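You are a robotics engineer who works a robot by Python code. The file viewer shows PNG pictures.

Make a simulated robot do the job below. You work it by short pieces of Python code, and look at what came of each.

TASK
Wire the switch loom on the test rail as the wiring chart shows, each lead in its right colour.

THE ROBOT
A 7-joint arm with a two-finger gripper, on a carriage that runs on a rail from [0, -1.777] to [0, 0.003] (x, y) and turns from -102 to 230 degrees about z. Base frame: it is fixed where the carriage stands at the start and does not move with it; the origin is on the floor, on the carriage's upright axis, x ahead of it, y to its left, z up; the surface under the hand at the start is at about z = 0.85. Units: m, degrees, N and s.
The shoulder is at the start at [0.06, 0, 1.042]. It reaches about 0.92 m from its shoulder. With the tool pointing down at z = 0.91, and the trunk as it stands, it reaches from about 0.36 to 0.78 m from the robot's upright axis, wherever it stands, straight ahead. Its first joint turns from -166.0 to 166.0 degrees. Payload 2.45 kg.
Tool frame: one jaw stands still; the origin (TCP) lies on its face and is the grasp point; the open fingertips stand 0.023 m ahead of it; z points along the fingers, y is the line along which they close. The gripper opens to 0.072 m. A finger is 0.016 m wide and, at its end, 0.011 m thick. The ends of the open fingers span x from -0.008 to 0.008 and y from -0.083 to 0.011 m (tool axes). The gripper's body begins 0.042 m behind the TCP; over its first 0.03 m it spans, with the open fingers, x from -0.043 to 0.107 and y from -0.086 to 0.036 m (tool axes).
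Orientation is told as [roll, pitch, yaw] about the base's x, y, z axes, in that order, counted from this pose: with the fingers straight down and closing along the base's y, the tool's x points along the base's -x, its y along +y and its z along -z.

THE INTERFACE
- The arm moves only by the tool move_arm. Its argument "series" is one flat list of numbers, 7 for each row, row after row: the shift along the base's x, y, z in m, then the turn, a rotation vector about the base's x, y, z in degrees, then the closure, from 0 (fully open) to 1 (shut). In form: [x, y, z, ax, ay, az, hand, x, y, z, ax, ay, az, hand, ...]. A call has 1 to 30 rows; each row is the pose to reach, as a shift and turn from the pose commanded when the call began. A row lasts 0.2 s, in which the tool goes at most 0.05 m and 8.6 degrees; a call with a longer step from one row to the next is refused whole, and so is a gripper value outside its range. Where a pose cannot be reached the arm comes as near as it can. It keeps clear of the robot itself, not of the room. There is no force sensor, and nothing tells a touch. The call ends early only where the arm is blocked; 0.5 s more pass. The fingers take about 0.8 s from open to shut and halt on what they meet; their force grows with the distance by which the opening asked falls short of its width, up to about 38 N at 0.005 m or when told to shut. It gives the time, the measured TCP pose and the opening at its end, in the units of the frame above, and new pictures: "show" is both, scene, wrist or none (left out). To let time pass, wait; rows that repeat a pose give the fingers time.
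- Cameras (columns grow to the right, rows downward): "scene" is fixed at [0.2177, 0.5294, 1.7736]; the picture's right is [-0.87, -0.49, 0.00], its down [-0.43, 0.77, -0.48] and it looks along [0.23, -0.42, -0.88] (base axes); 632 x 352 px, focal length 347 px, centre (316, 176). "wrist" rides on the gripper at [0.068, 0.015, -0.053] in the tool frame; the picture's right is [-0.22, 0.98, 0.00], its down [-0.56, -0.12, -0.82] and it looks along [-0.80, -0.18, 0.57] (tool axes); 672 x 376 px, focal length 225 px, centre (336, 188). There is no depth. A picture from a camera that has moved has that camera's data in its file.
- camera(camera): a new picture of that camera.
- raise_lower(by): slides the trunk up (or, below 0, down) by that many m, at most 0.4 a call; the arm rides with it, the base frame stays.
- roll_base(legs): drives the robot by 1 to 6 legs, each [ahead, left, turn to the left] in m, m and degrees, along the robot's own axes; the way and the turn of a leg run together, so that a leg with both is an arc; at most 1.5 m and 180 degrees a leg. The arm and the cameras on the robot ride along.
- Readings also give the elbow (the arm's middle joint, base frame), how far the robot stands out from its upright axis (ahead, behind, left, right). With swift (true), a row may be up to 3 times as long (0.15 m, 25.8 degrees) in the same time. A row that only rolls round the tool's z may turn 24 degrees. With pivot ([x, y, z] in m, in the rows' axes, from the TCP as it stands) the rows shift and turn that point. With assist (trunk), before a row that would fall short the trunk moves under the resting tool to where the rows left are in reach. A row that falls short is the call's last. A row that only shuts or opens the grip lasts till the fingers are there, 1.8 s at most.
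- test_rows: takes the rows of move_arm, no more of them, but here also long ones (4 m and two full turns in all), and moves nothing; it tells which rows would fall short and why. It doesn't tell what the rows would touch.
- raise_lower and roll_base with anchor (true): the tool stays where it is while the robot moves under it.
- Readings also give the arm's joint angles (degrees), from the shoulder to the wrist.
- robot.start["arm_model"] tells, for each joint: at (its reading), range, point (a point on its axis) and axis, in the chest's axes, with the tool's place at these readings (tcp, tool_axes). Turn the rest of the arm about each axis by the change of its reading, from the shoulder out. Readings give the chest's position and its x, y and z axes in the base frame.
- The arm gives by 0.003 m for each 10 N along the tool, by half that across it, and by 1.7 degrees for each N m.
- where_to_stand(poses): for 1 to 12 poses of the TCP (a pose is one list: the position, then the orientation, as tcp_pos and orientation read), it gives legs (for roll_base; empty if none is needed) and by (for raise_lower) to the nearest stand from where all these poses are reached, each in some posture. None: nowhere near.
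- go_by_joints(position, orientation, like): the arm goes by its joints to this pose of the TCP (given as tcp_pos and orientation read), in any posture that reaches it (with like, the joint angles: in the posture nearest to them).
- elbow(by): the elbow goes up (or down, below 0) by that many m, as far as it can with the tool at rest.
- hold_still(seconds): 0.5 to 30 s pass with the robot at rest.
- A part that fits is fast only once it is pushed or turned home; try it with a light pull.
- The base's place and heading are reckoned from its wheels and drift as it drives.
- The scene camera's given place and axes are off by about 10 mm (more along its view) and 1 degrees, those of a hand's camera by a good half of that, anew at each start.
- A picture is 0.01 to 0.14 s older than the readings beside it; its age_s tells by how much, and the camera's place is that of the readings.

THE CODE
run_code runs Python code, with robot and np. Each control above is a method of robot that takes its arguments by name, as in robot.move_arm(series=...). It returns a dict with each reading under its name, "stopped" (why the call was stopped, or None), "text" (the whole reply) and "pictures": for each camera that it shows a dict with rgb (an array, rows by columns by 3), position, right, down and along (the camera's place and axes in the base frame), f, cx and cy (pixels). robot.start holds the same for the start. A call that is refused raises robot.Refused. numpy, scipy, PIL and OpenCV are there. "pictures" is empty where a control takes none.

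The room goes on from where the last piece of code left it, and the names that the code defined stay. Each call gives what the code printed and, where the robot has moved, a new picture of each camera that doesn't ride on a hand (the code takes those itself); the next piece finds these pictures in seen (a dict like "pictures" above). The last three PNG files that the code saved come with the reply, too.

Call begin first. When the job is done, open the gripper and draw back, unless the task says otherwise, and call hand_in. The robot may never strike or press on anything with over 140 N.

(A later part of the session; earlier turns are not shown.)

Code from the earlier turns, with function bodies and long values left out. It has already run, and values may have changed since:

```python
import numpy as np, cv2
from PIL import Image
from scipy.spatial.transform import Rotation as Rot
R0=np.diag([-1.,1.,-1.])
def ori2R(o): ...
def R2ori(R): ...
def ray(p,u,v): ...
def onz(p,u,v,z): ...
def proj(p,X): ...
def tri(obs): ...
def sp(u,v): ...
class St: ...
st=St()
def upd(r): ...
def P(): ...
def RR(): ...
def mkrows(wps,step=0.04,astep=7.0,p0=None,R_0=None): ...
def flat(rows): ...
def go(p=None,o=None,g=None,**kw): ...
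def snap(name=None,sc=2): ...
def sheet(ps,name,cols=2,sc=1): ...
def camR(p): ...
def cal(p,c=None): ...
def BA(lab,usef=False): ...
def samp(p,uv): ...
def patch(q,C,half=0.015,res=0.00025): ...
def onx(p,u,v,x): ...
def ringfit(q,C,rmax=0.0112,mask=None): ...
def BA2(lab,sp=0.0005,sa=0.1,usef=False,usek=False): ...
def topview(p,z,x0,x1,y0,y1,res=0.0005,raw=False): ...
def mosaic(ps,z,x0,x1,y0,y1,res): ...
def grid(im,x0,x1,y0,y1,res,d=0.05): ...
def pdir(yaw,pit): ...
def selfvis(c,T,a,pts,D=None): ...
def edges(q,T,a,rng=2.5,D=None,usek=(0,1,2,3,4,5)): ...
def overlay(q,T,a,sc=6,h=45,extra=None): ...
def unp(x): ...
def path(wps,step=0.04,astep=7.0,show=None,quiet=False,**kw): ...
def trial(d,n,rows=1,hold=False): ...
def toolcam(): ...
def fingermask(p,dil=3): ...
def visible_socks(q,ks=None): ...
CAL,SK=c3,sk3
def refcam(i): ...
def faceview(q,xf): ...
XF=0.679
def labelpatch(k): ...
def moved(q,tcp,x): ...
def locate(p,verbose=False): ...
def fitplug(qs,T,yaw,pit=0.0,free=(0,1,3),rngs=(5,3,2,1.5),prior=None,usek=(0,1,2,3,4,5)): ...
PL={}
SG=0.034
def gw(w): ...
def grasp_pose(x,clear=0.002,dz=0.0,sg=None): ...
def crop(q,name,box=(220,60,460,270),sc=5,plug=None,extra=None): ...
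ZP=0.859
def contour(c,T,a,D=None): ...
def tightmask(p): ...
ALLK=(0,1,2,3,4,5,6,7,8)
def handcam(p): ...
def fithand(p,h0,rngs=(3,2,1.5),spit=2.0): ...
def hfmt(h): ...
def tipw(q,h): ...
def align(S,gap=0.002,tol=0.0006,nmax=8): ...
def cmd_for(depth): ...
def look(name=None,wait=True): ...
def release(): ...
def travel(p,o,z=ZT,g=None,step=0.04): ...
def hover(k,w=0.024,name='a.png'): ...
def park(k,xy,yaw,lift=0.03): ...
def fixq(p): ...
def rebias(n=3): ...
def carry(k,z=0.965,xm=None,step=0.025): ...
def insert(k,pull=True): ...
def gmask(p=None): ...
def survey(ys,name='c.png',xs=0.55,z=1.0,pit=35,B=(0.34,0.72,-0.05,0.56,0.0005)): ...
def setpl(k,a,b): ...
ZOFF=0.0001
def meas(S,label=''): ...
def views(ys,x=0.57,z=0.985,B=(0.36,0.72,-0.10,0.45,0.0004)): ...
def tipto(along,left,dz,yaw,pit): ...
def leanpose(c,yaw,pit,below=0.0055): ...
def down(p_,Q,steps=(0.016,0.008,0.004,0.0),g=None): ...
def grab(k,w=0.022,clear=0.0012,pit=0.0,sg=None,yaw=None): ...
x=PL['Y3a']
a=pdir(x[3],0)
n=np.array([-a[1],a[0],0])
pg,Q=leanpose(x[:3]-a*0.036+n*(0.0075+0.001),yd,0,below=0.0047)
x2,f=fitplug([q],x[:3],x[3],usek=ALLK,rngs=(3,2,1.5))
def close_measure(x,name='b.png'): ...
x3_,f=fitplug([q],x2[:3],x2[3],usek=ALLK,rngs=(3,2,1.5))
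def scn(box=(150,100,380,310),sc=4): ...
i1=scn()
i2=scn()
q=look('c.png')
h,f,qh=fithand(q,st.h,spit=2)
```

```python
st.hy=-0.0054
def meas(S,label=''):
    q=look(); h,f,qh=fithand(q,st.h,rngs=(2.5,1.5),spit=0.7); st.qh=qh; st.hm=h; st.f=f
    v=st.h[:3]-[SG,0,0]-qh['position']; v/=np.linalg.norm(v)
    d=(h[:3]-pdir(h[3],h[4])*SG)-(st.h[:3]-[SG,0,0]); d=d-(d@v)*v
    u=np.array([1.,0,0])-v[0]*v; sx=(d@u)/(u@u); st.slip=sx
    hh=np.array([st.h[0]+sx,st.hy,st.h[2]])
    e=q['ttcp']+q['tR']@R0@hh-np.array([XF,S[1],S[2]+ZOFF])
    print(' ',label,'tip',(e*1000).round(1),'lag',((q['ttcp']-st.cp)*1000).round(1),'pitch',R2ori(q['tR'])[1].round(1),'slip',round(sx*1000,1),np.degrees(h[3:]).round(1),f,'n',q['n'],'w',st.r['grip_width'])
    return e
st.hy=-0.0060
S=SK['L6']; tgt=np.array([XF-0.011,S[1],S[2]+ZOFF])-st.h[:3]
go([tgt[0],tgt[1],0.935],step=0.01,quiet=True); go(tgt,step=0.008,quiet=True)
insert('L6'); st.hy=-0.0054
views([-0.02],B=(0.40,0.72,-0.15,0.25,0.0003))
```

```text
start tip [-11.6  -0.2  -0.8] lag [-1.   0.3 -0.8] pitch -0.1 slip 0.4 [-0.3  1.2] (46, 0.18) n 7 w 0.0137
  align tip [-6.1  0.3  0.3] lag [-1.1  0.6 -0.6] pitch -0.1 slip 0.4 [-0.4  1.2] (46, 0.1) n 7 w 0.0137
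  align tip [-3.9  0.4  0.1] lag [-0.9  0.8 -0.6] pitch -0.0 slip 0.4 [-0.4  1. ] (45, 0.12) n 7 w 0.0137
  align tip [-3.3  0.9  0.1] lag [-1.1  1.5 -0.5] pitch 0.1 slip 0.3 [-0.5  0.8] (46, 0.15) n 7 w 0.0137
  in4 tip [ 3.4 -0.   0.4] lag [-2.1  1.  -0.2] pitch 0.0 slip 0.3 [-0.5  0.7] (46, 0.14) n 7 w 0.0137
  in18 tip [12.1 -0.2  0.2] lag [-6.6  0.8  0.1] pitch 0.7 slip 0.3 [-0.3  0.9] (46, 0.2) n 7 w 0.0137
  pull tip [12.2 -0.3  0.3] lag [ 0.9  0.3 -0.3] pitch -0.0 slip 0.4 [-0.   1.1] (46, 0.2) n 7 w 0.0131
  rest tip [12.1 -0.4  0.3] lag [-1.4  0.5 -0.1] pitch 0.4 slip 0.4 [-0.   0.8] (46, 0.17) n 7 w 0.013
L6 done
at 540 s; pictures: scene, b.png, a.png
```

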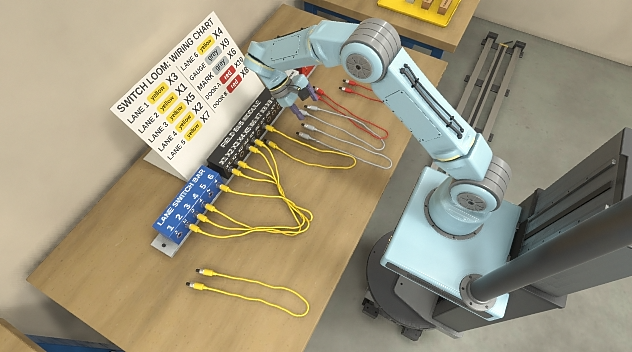

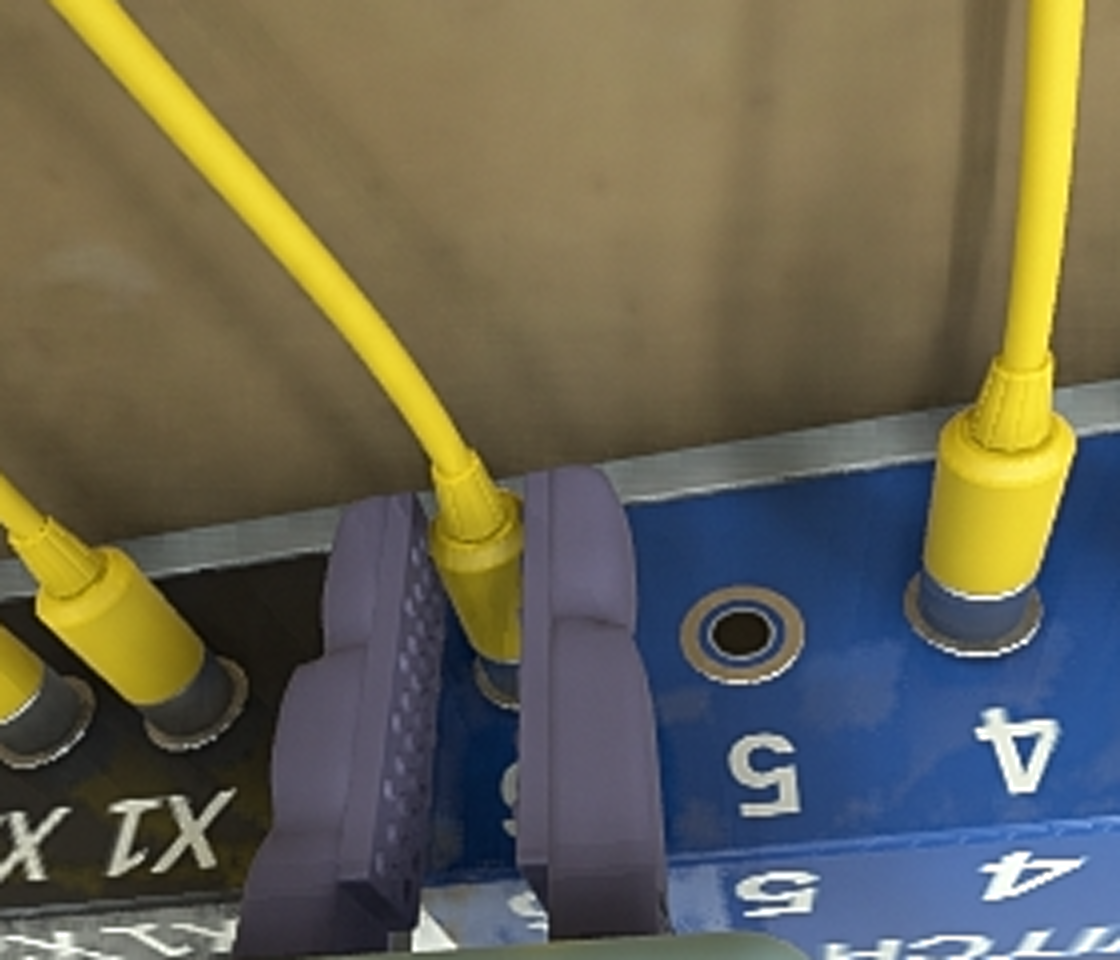

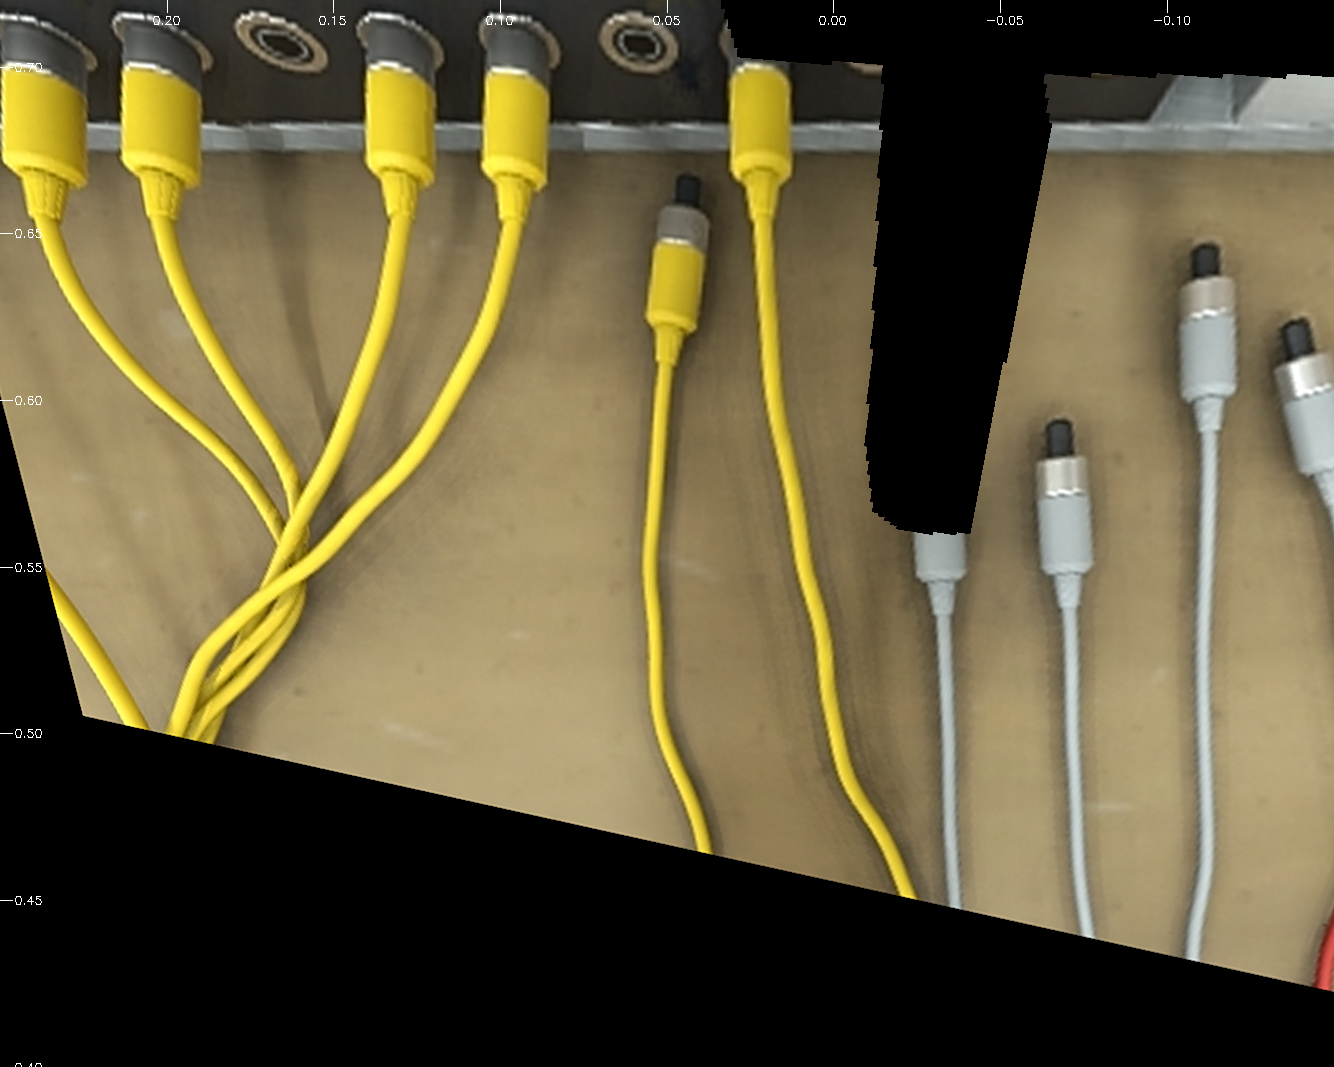

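```python
setpl('Y6a',(688,176),(670,328))
def hover(k,name='a.png',dz=0.04,w=0.036,clear=0.010,back=0.0):
    x=PL[k]; p_,o_=grasp_pose(x,clear=clear,dz=dz); p_=p_-pdir(x[3],0)*back
    travel(p_,o_,g=gw(w))
    q=look(); x2,f=fitplug([q],x[:3],x[3],usek=ALLK)
    print('hover',k,'moved',((x2-x)[:2]*1000).round(1),np.degrees(x2[3]-x[3]).round(1),f,'n',q['n'])
    crop(q,name,plug=x2,box=(200,0,480,220),sc=4)
    if f[0]<35 or f[1]>0.4: raise RuntimeError('poor fit')
    PL[k]=x2; return x2
go([0.58,0.03,0.98],[0,0,0],quiet=True)
hover('Y6a',dz=0.055,w=0.019,back=0.004)
go(st.cp+[0,-0.008,0],quiet=True)
grab('Y6a',w=0.019,clear=0.002,sg=0.038)
```

```text
Y6a [0.6665 0.0433] -7.5 (101, 0.11)
hover Y6a moved [ 0.1 -0. ] 0.3 (98, 0.13) n 6
 down [ 0.3 -2.   0.1] dyaw -0.3 (55, 0.18) n 4
 held tip [ 38.1  -5.5 -18.1] mm yaw 0.0 pit 0.0 (49, 0.14) w 0.0135
at 550 s; pictures: scene, a.png, b.png
```

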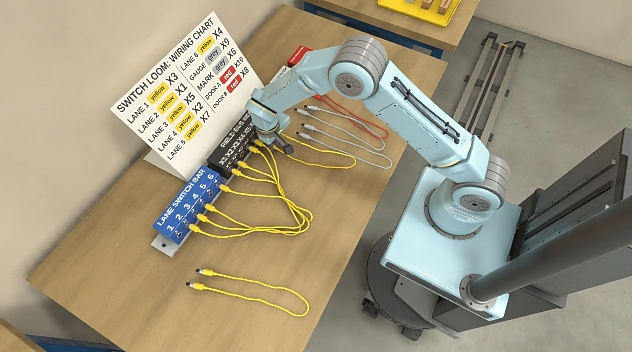

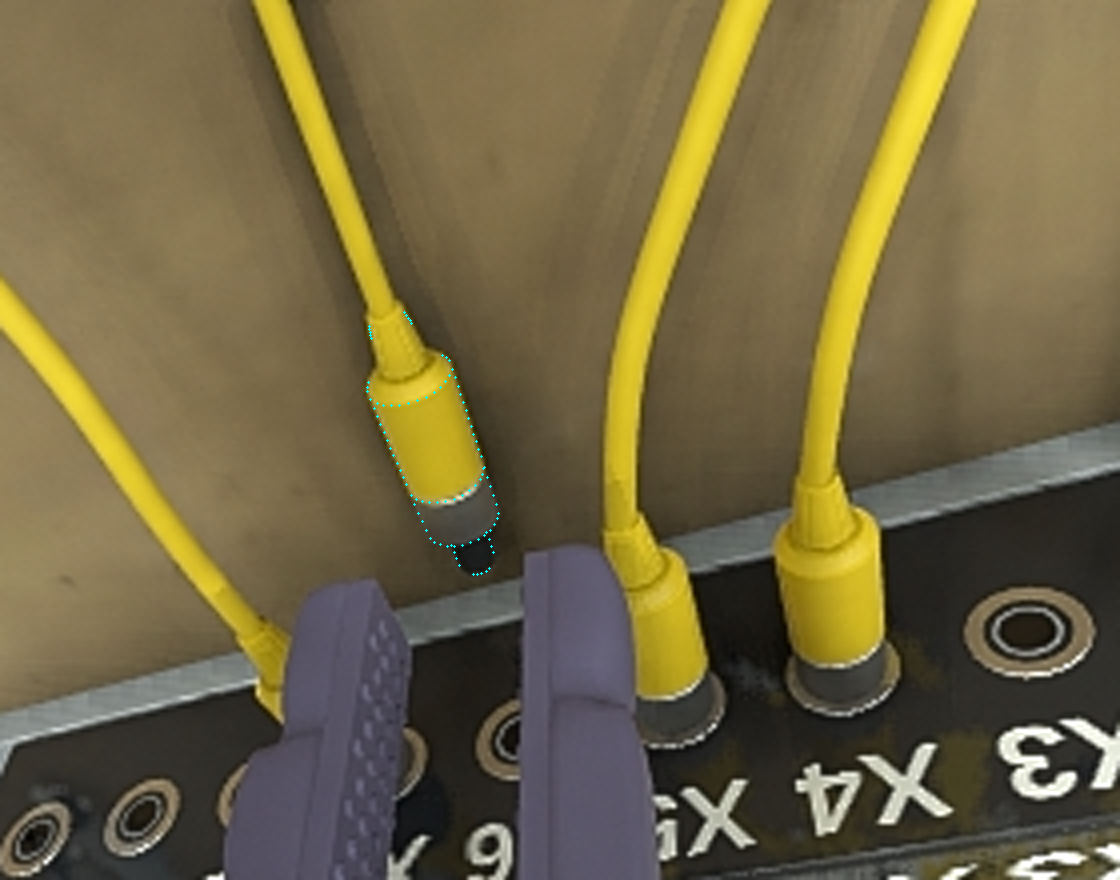

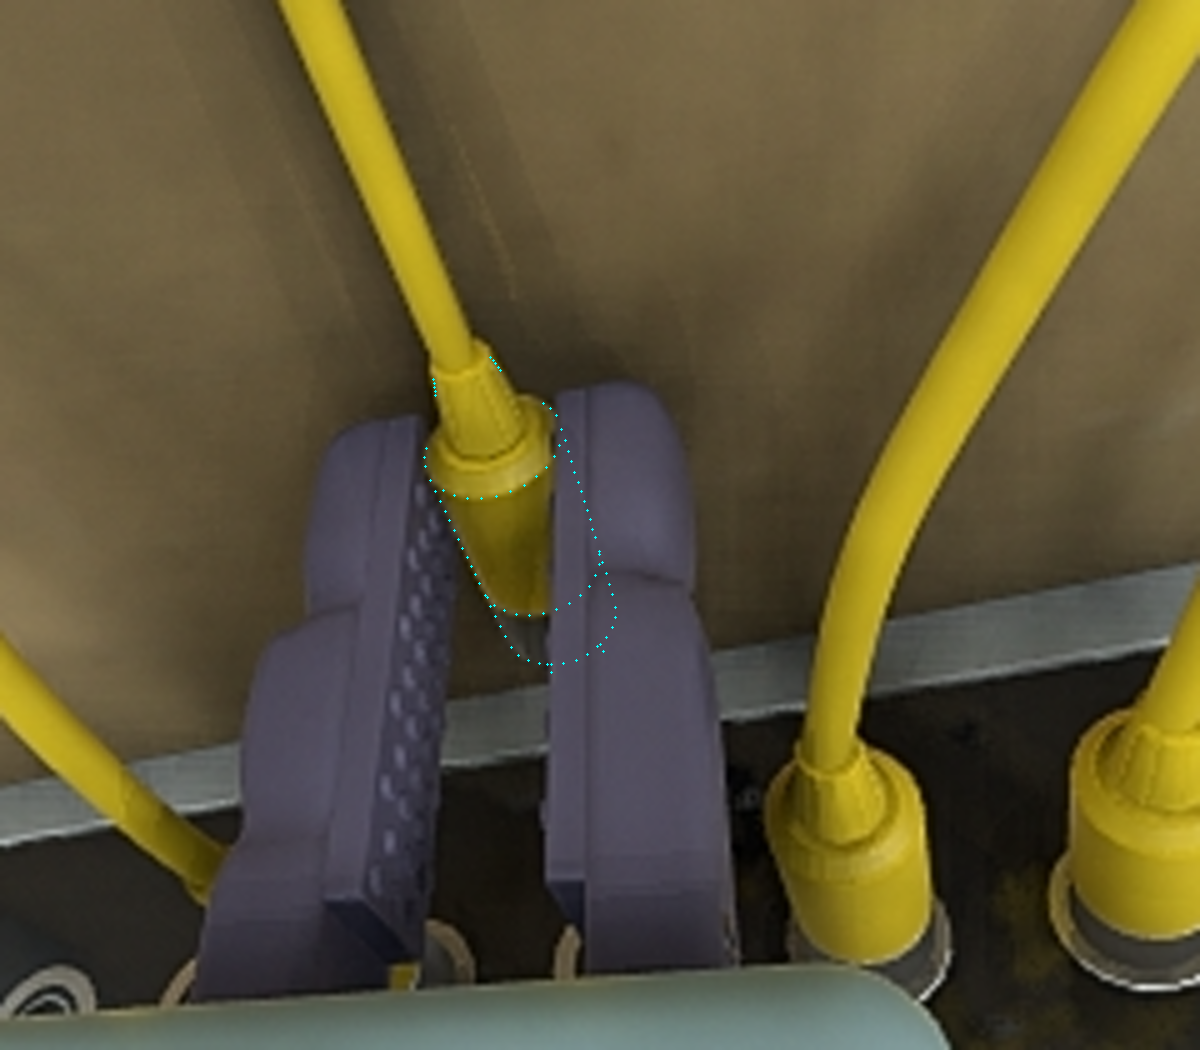

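```python
go(st.cp+[-0.008,0.004,0.012],step=0.005,quiet=True)
carry('L5',z=0.975,step=0.018);
```

```text
front tip [-9.6  0.8  0. ] lag [-0.   0.8 -0.1] pitch -0.1 slip 0.4 [0.2 1.3] (48, 0.11) n 6 w 0.0135
at 557 s; pictures: scene, b.png
```

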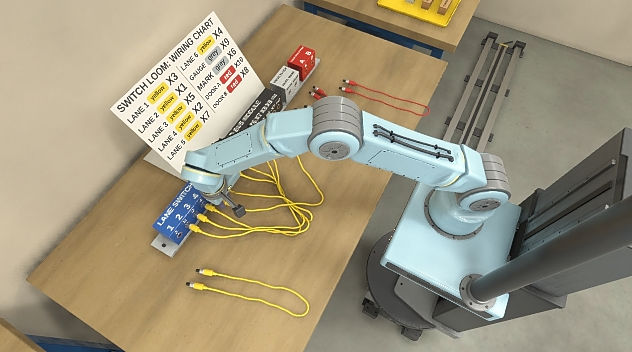

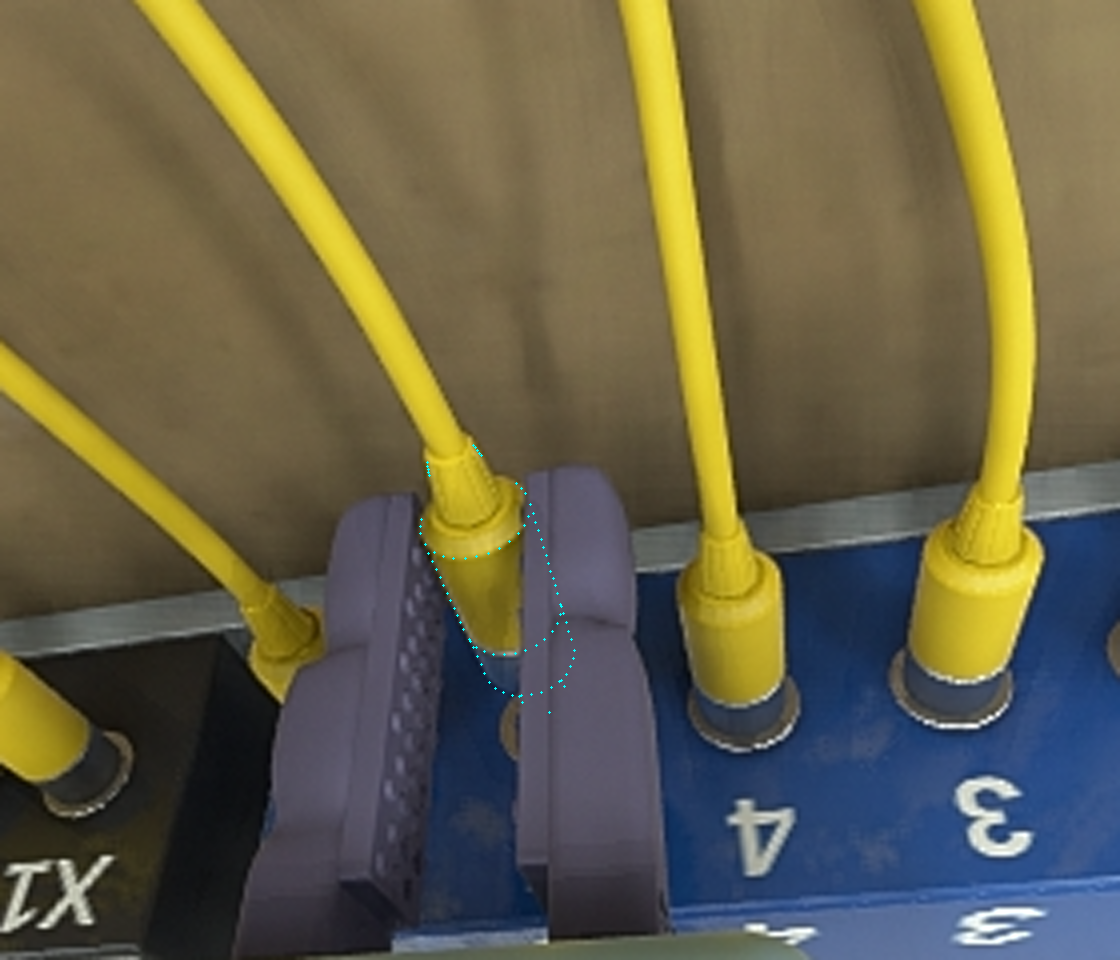

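```python
insert('L5')
hover('Y1b'); grab('Y1b')
```

```text
start tip [-9.6  0.7  0.1] lag [-0.   0.7 -0. ] pitch -0.1 slip 0.4 [0.1 1.1] (48, 0.11) n 6 w 0.0135
  align tip [-5.9  0.2  0.4] lag [0.2 1.  0.4] pitch -0.1 slip 0.2 [-0.   0.8] (49, 0.12) n 6 w 0.0135
  align tip [-4.5 -0.2 -0.7] lag [-0.3  0.6 -0.6] pitch -0.2 slip 0.2 [-0.1  0.6] (49, 0.1) n 6 w 0.0135
  align tip [-3.2 -0.7  0.2] lag [-0.1  0.1  0.2] pitch -0.1 slip 0.1 [-0.1  0.5] (49, 0.08) n 6 w 0.0135
  in4 tip [ 3.  -0.2 -0.2] lag [-1.5  0.2  0. ] pitch 0.1 slip 0.2 [0.1 0.7] (49, 0.1) n 6 w 0.0135
  in18 tip [12.4 -0.2 -0.3] lag [-5.8  0.4  0.3] pitch 0.8 slip 0.6 [0.4 2.3] (48, 0.15) n 6 w 0.0135
  pull tip [12.4 -0.1 -0.1] lag [ 1.6  0.3 -0.1] pitch -0.0 slip 0.6 [0.2 2. ] (47, 0.12) n 6 w 0.0135
  rest tip [12.5 -0.1 -0.2] lag [-0.8  0.4  0. ] pitch 0.2 slip 0.6 [0.4 2.3] (48, 0.15) n 6 w 0.0135
L5 done
hover Y1b moved [-0.  -0.2] 0.2 (98, 0.11) n 1
 down [ 1.3 -3.4 -0.7] dyaw -0.2 (73, 0.21) n 0
 down [ 0.5 -1.2 -0.4] dyaw -0.1 (66, 0.14) n 0
 held tip [ 34.1  -5.4 -18.7] mm yaw 0.0 pit 0.0 (51, 0.24) w 0.0132
at 579 s; pictures: scene, a.png, b.png
```

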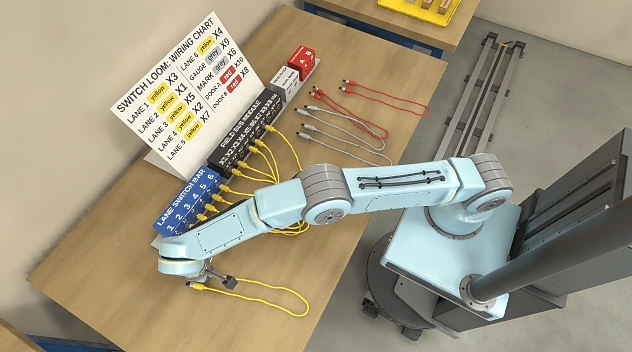

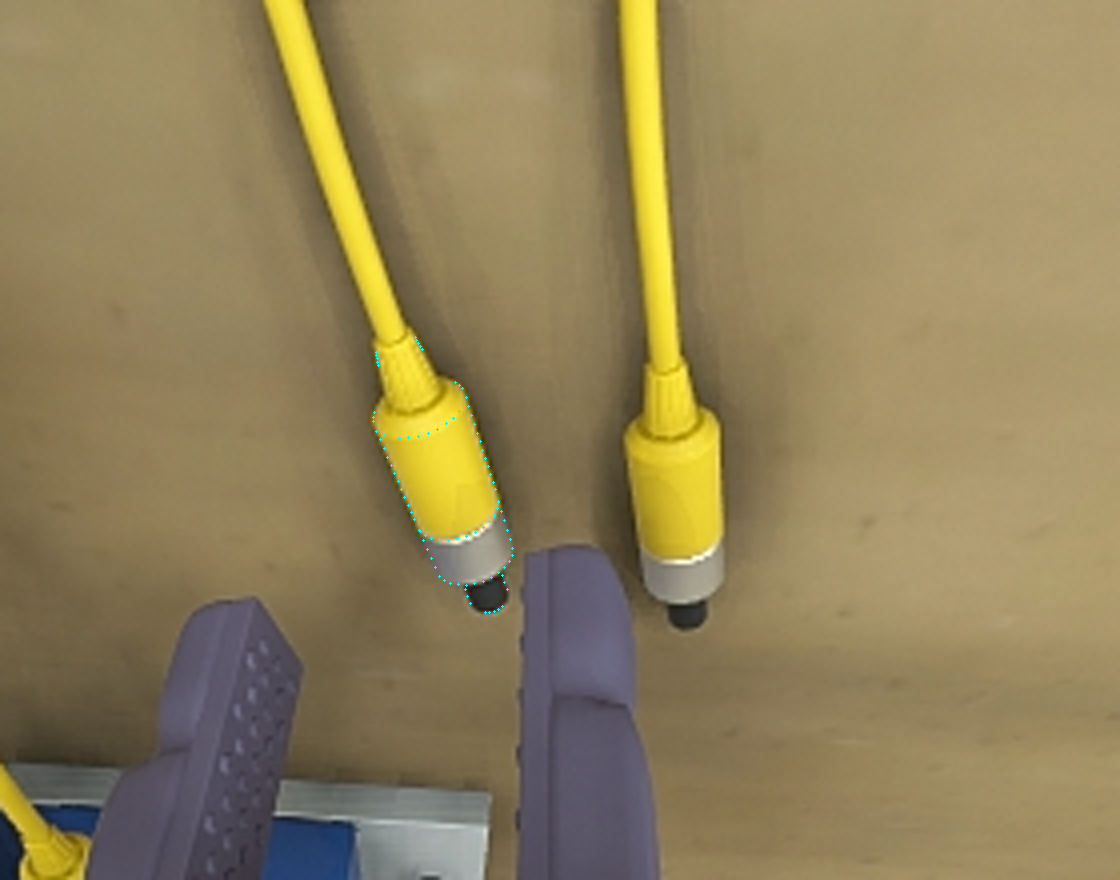

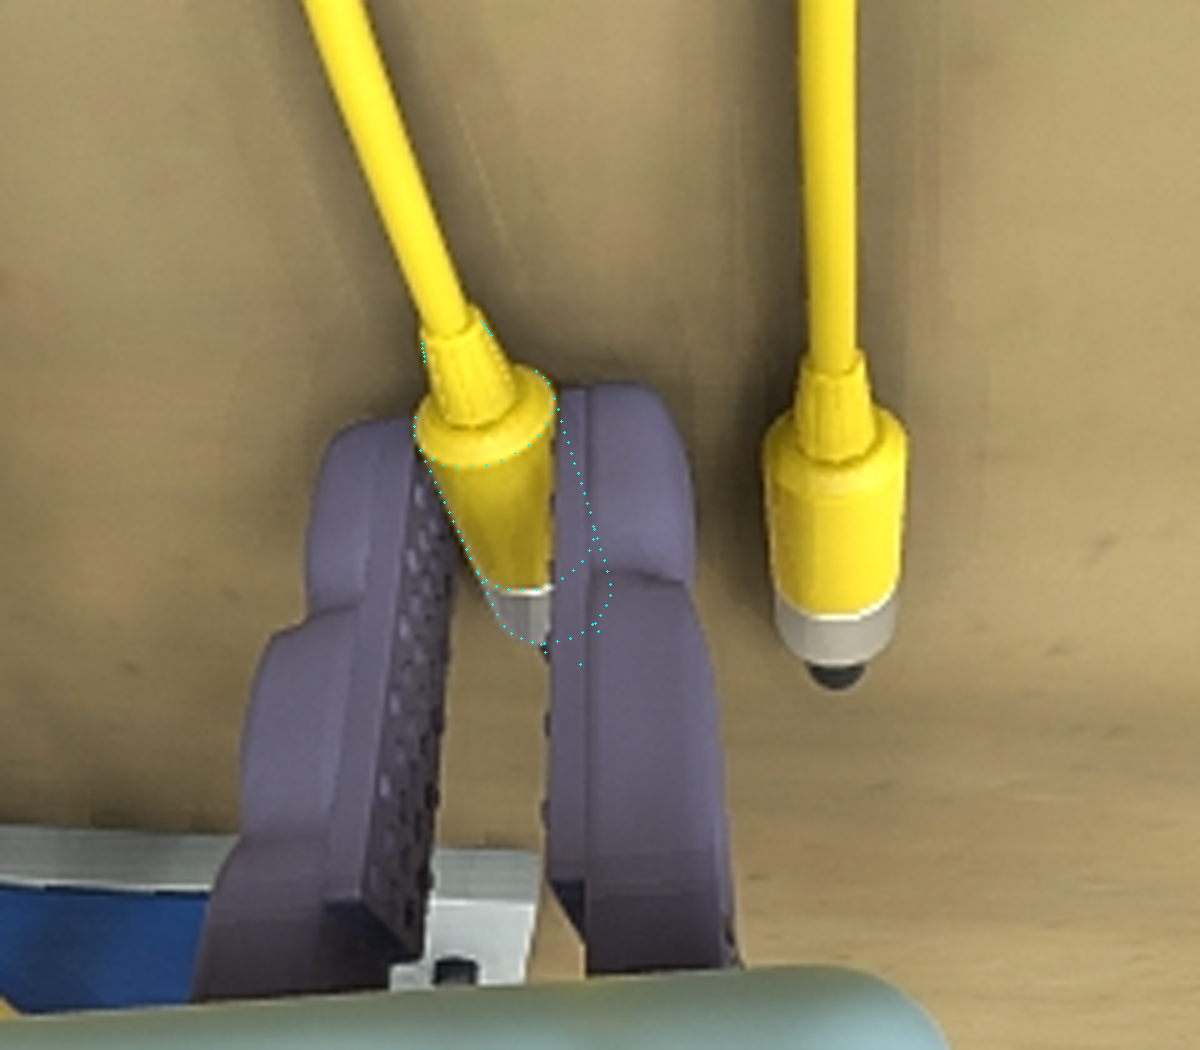

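```python
go(st.cp+[0,0,0.015],step=0.008,quiet=True); go([0.55,0.46,0.975],[0,0,25],step=0.02,quiet=True)
go([0.55,0.30,0.975],[0,0,30],step=0.02,quiet=True); i1=scn((150,120,380,330))
go([0.575,0.144,0.975],[0,0,20],step=0.02,quiet=True); i2=scn((150,120,380,330))
Image.fromarray(np.hstack([i1,i2])).save('a.png')
S=SK['X3']; tgt=np.array([XF-0.009,S[1],S[2]+ZOFF])-st.h[:3]
go([tgt[0],tgt[1],0.95],[0,0,0],step=0.015,quiet=True); e=meas(S,'above'); crop(st.qh,'b.png',plug=st.hm,box=(200,20,480,260),sc=4);
```

```text
above tip [-7.6  0.4 34.5] lag [1.5 0.3 0. ] pitch -0.2 slip -0.2 [-1.1 -0.1] (51, 0.16) n 6 w 0.0132
at 588 s; pictures: scene, a.png, b.png
```

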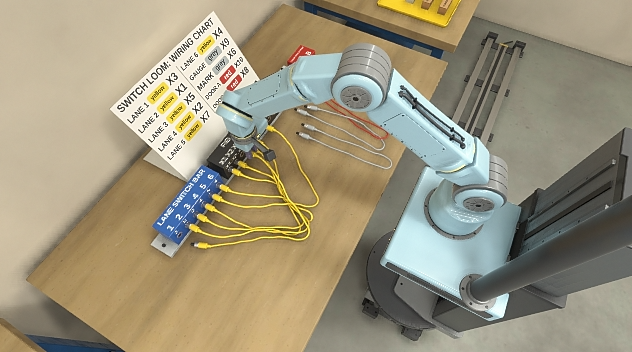

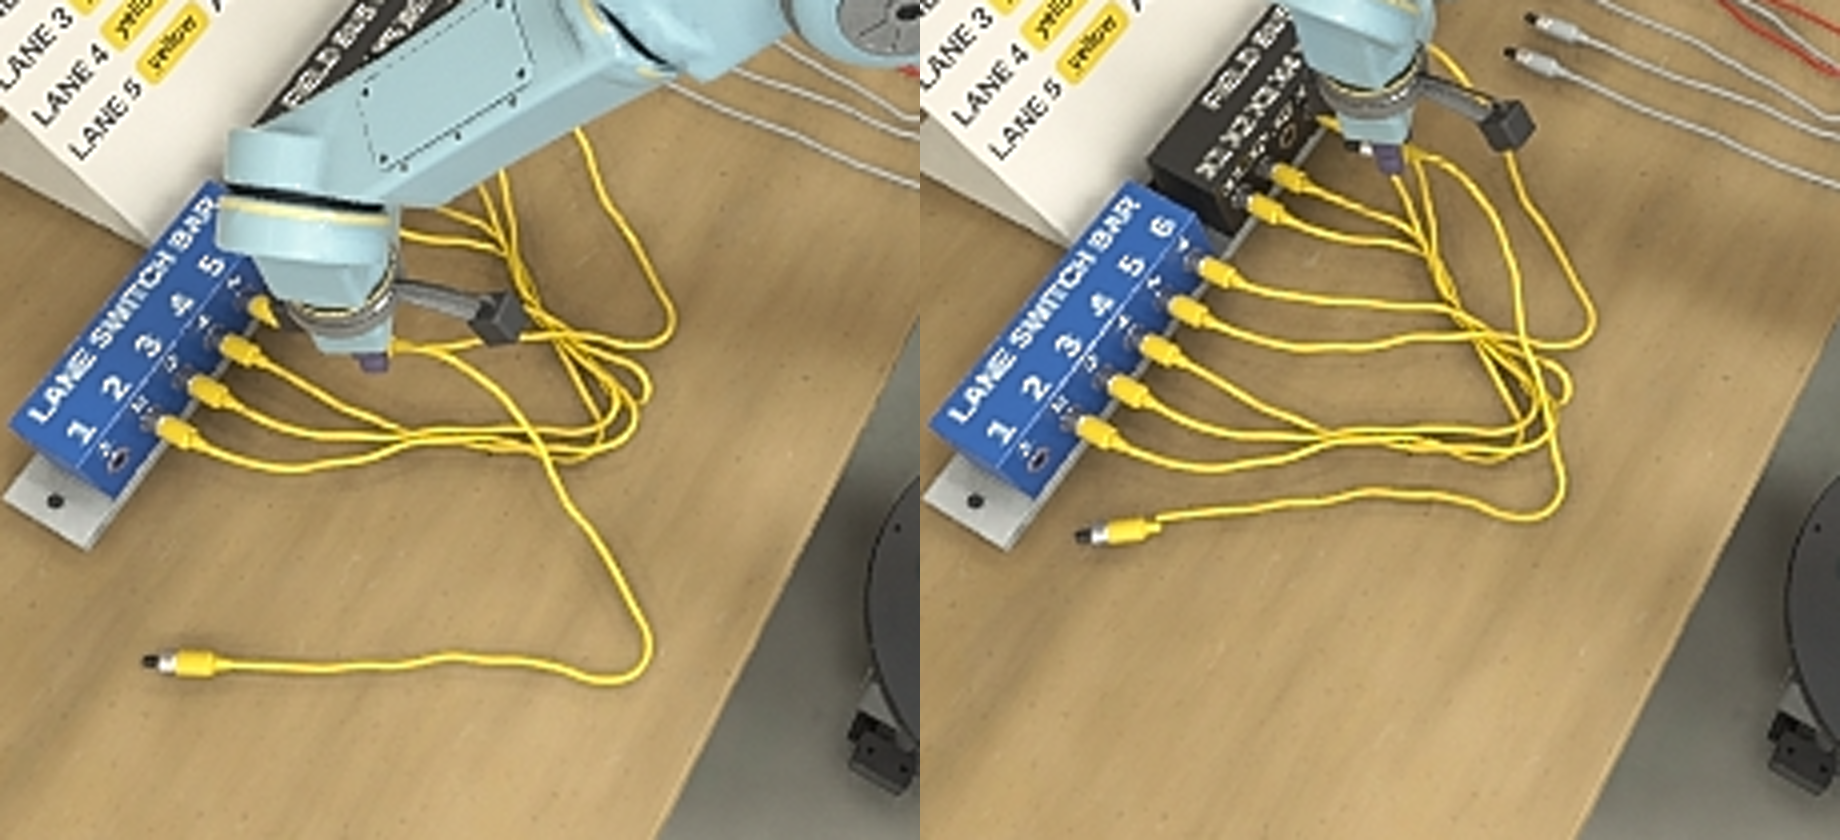

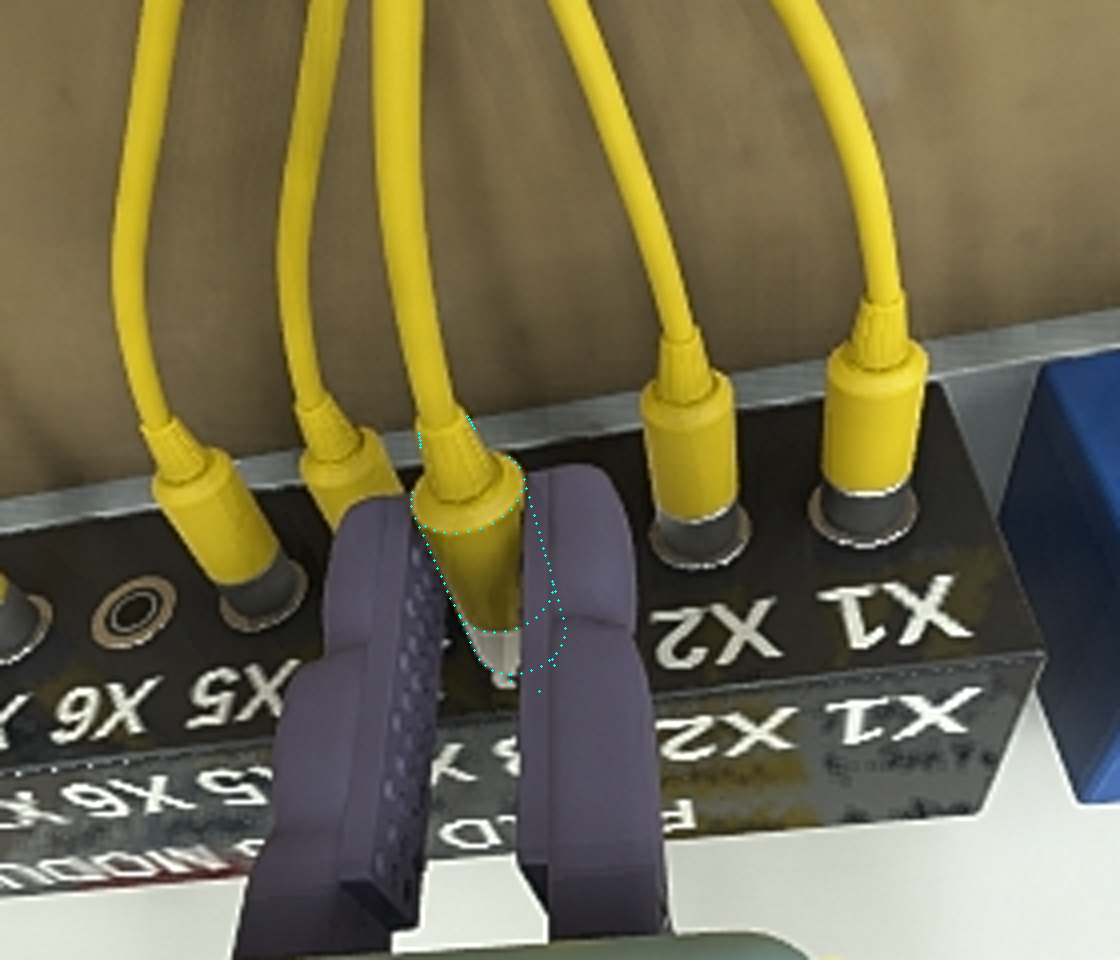

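```python
go(tgt,step=0.008,quiet=True); insert('X3')
views([0.33],x=0.54,B=(0.45,0.72,0.25,0.58,0.0003))
```

```text
start tip [-9.6  0.7  1.5] lag [-0.5  0.6  1.3] pitch -0.3 slip -0.2 [-0.7 -0.2] (52, 0.13) n 6 w 0.0132
  align tip [-5.6  0.1 -0.2] lag [-0.   0.7  1.2] pitch -0.2 slip -0.2 [-0.6 -0.1] (52, 0.15) n 6 w 0.0132
  align tip [-2.8  0.5 -0.8] lag [1.  1.1 0.6] pitch -0.1 slip -0.3 [-0.8 -0.3] (52, 0.13) n 6 w 0.0132
  align tip [-2.8  0.5 -0.8] lag [0.5 1.3 0.3] pitch -0.1 slip -0.2 [-0.6 -0.3] (52, 0.15) n 6 w 0.0132
  in4 tip [ 4.1 -0.  -0.9] lag [-0.7  0.9 -0. ] pitch -0.1 slip 0.3 [0.1 2.2] (51, 0.15) n 7 w 0.0132
  in18 tip [12.1 -0.  -1. ] lag [-5.8  1.   0.4] pitch 0.6 slip 0.3 [0.2 1.9] (51, 0.15) n 6 w 0.0132
  pull tip [12.   0.  -0.8] lag [ 1.6  0.9 -0.1] pitch -0.4 slip 0.3 [0.2 2. ] (51, 0.18) n 6 w 0.0132
  rest tip [12.  -0.  -0.9] lag [-0.7  0.9  0.1] pitch -0.0 slip 0.3 [0.2 2. ] (51, 0.15) n 6 w 0.0132
X3 done
at 603 s; pictures: scene, b.png, a.png
```

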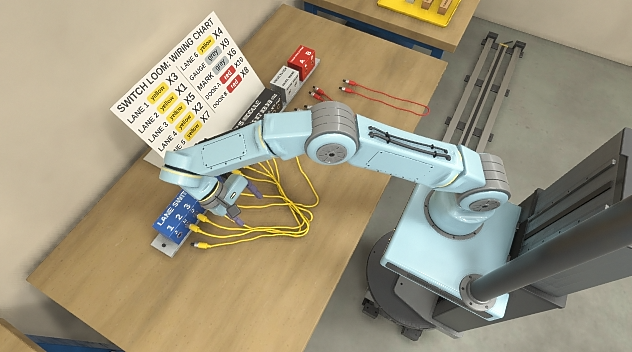

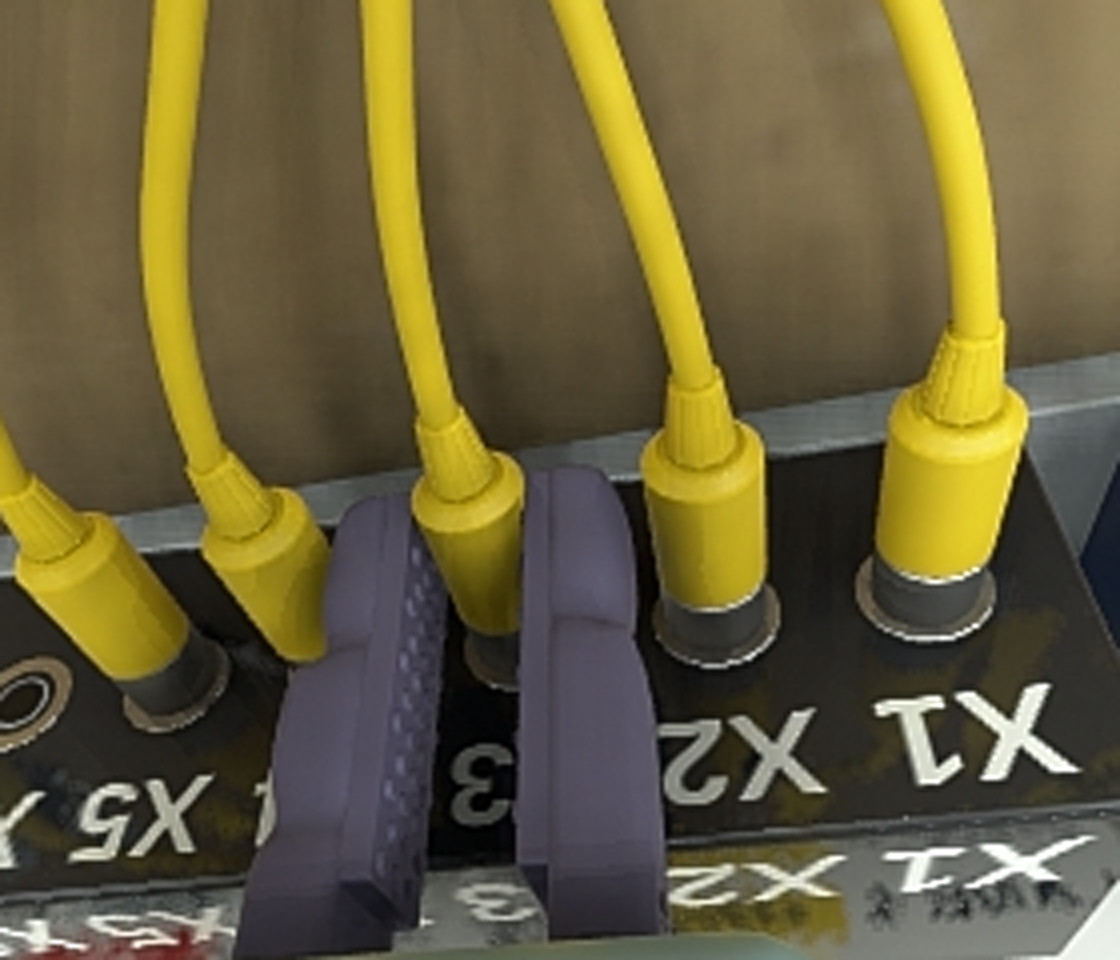

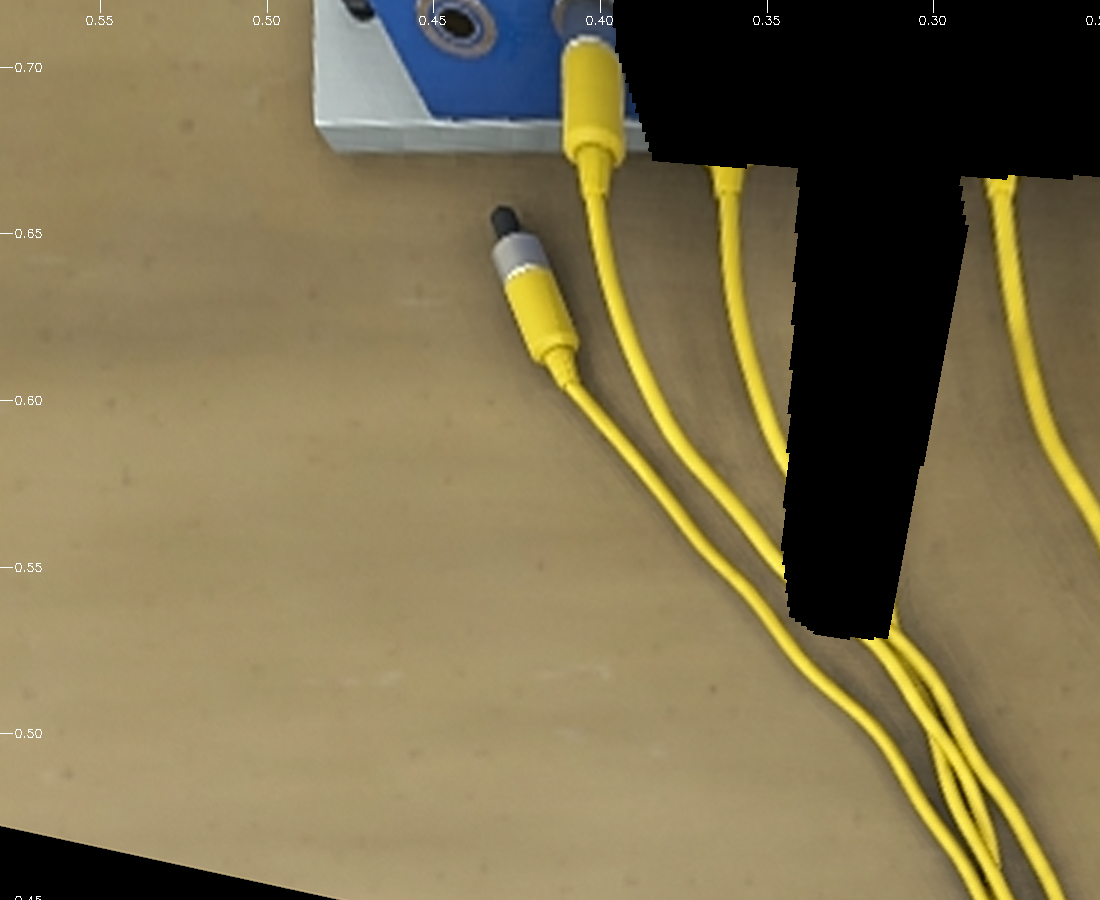

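```python
setpl('Y1a',(502,208),(558,356))
go([0.57,0.40,0.97],[0,0,8],g=gw(0.023),quiet=True)
print(robot.test_rows(series=flat([(np.array(p),R0,0) for p in ([0.632,0.4344,0.945],[0.632,0.4344,0.915],[0.665,0.4344,0.915],[0.655,0.436,0.935],[0.635,0.436,0.965])]))['text'])
hover('Y1a',dz=0.06,w=0.023,back=0.006)
go(st.cp,[0,0,12],quiet=True)
grab('Y1a',w=0.022,clear=0.0035,sg=0.037,yaw=12)
```

```text
Y1a [0.6556 0.4296] 21.5 (100, 0.09)
would fall short: row 3, 4 (row 3: the arm is stretched; short by 0.016 m and 0.0 degrees; another posture of the arm reaches the last pose; with assist the robot looks for a place from which the rows are in reach)
hover Y1a moved [-0.1  0.1] 0.1 (100, 0.08) n 4
 down [-0.5 -4.1 -0.5] dyaw -0.1 (59, 0.13) n 0
 down [ 0.7 -2.1 -0.4] dyaw 0.0 (56, 0.17) n 0
 held tip [ 37.   -5.4 -17.2] mm yaw 0.0 pit 0.0 (49, 0.17) w 0.0135
at 614 s; pictures: scene, a.png, b.png
```

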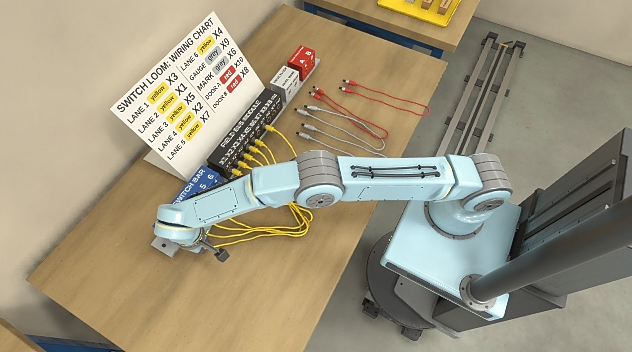

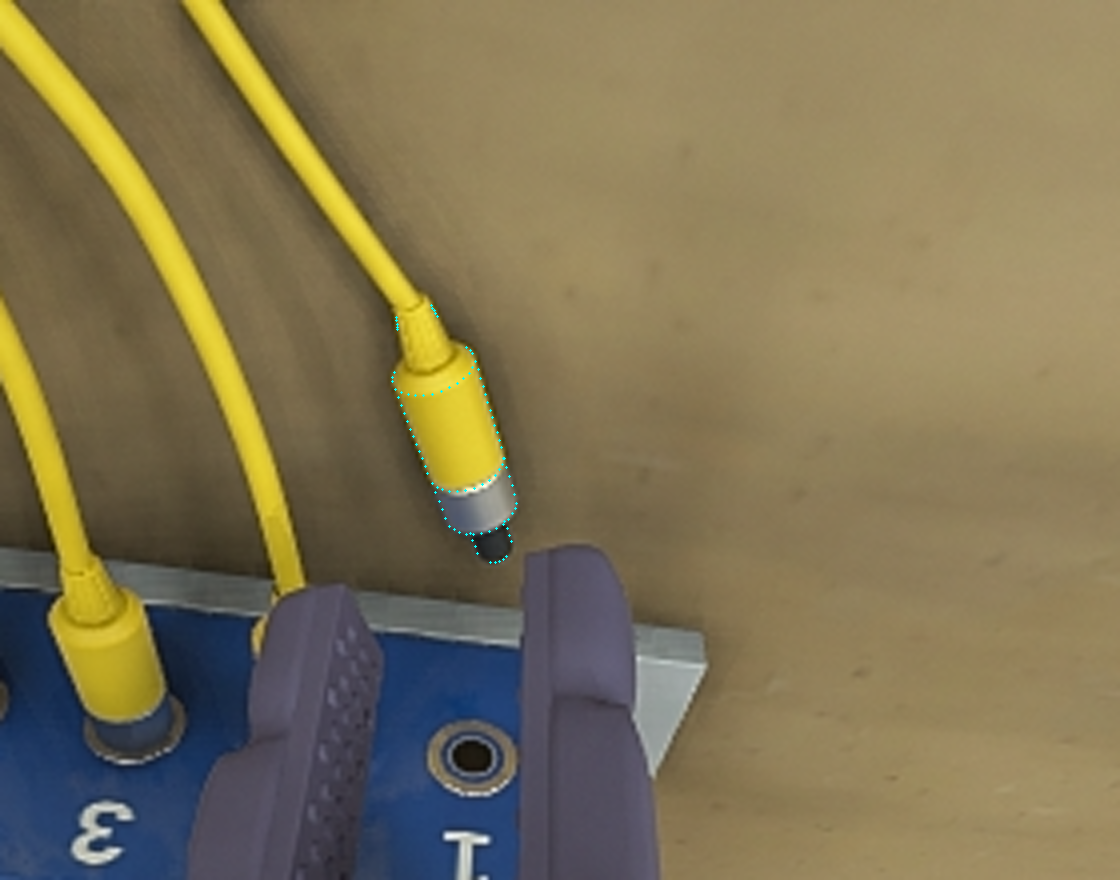

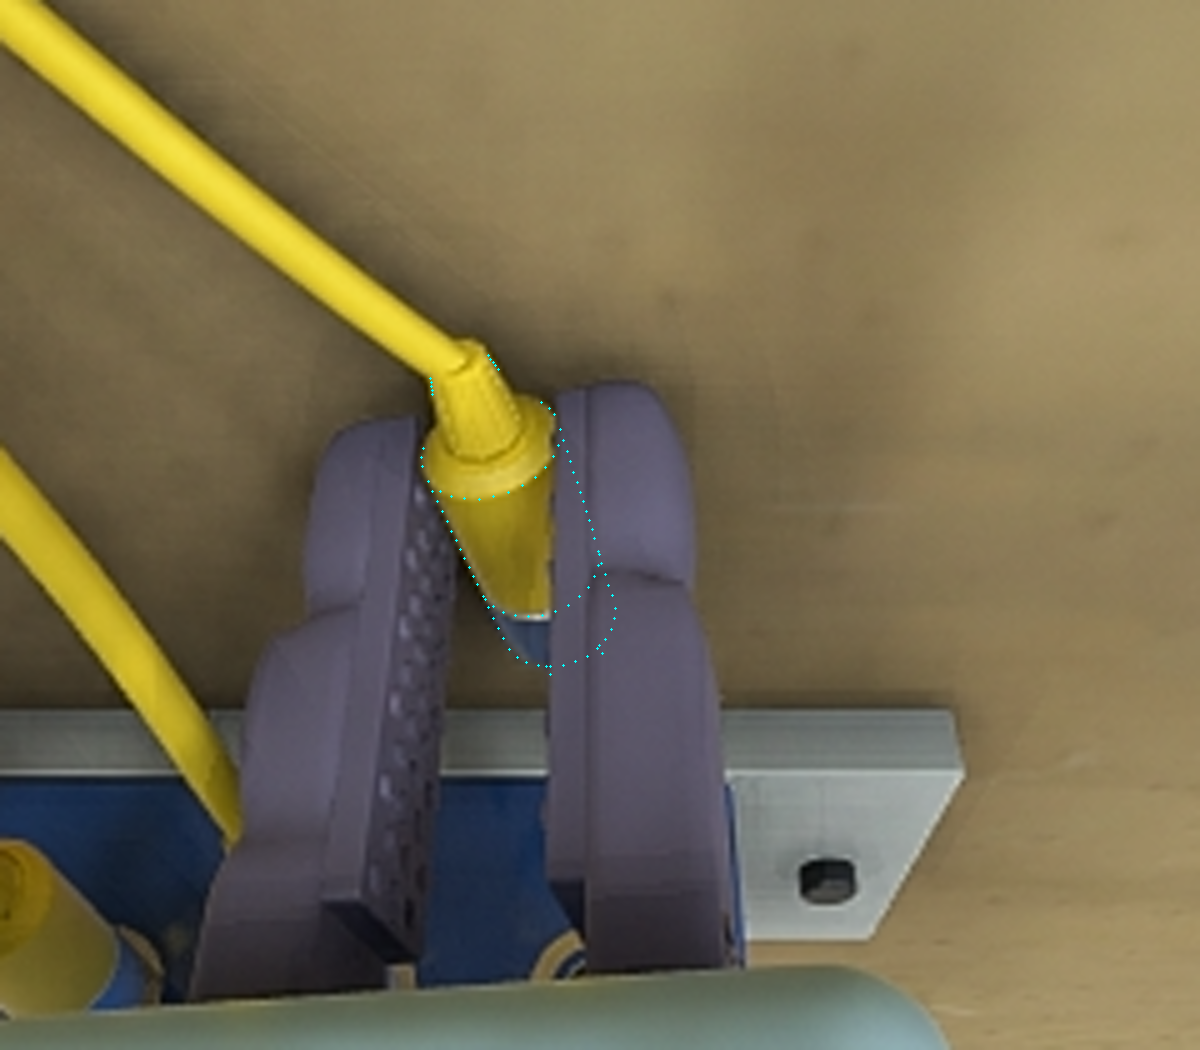

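```python
go(st.cp+[0,0.004,0.012],step=0.005,quiet=True); go([0.612,0.4344,0.915],[0,0,0],step=0.01)
print(st.r['joint angles'],st.r['elbow'])
S=SK['L1']
for roll in (0,4,8):
    Q=ori2R([roll,0,0]); rows=[]
    for d in (-0.025,-0.015,-0.005,0.005,0.012,0.018,0.022,0.026):
        rows.append((np.array([XF+d,S[1],S[2]])-Q@R0@st.h[:3],Q,1.0))
    print(roll,robot.test_rows(series=flat(rows))['text'])
```

```text
at [0.6112 0.435  0.9152] [0.0, -0.1, -0.1] w 0.0135 err [-0.8  0.6  0.2]
[-38.3, 65.8, -0.3, 45.3, -23.0, 81.5, 14.9] [0.3616, 0.2367, 1.177]
0 would fall short: row 5, 6, 7, 8 (row 5: the arm is stretched; short by 0.004 m and 0.0 degrees; no clear posture reaches the last pose from here; it does with the tool turned by [21.0, -21.0, 0.0] degrees about the base axes; with assist the robot looks for a place from which the rows are in reach)
4 would fall short: row 7, 8 (row 7: the arm is stretched; short by 0.004 m and 0.0 degrees; no clear posture reaches the last pose from here; it does with the tool turned by [21.0, -21.0, -1.0] degrees about the base axes; with assist the robot looks for a place from which the rows are in reach)
8 every row is in reach
at 616 s; pictures: scene
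```

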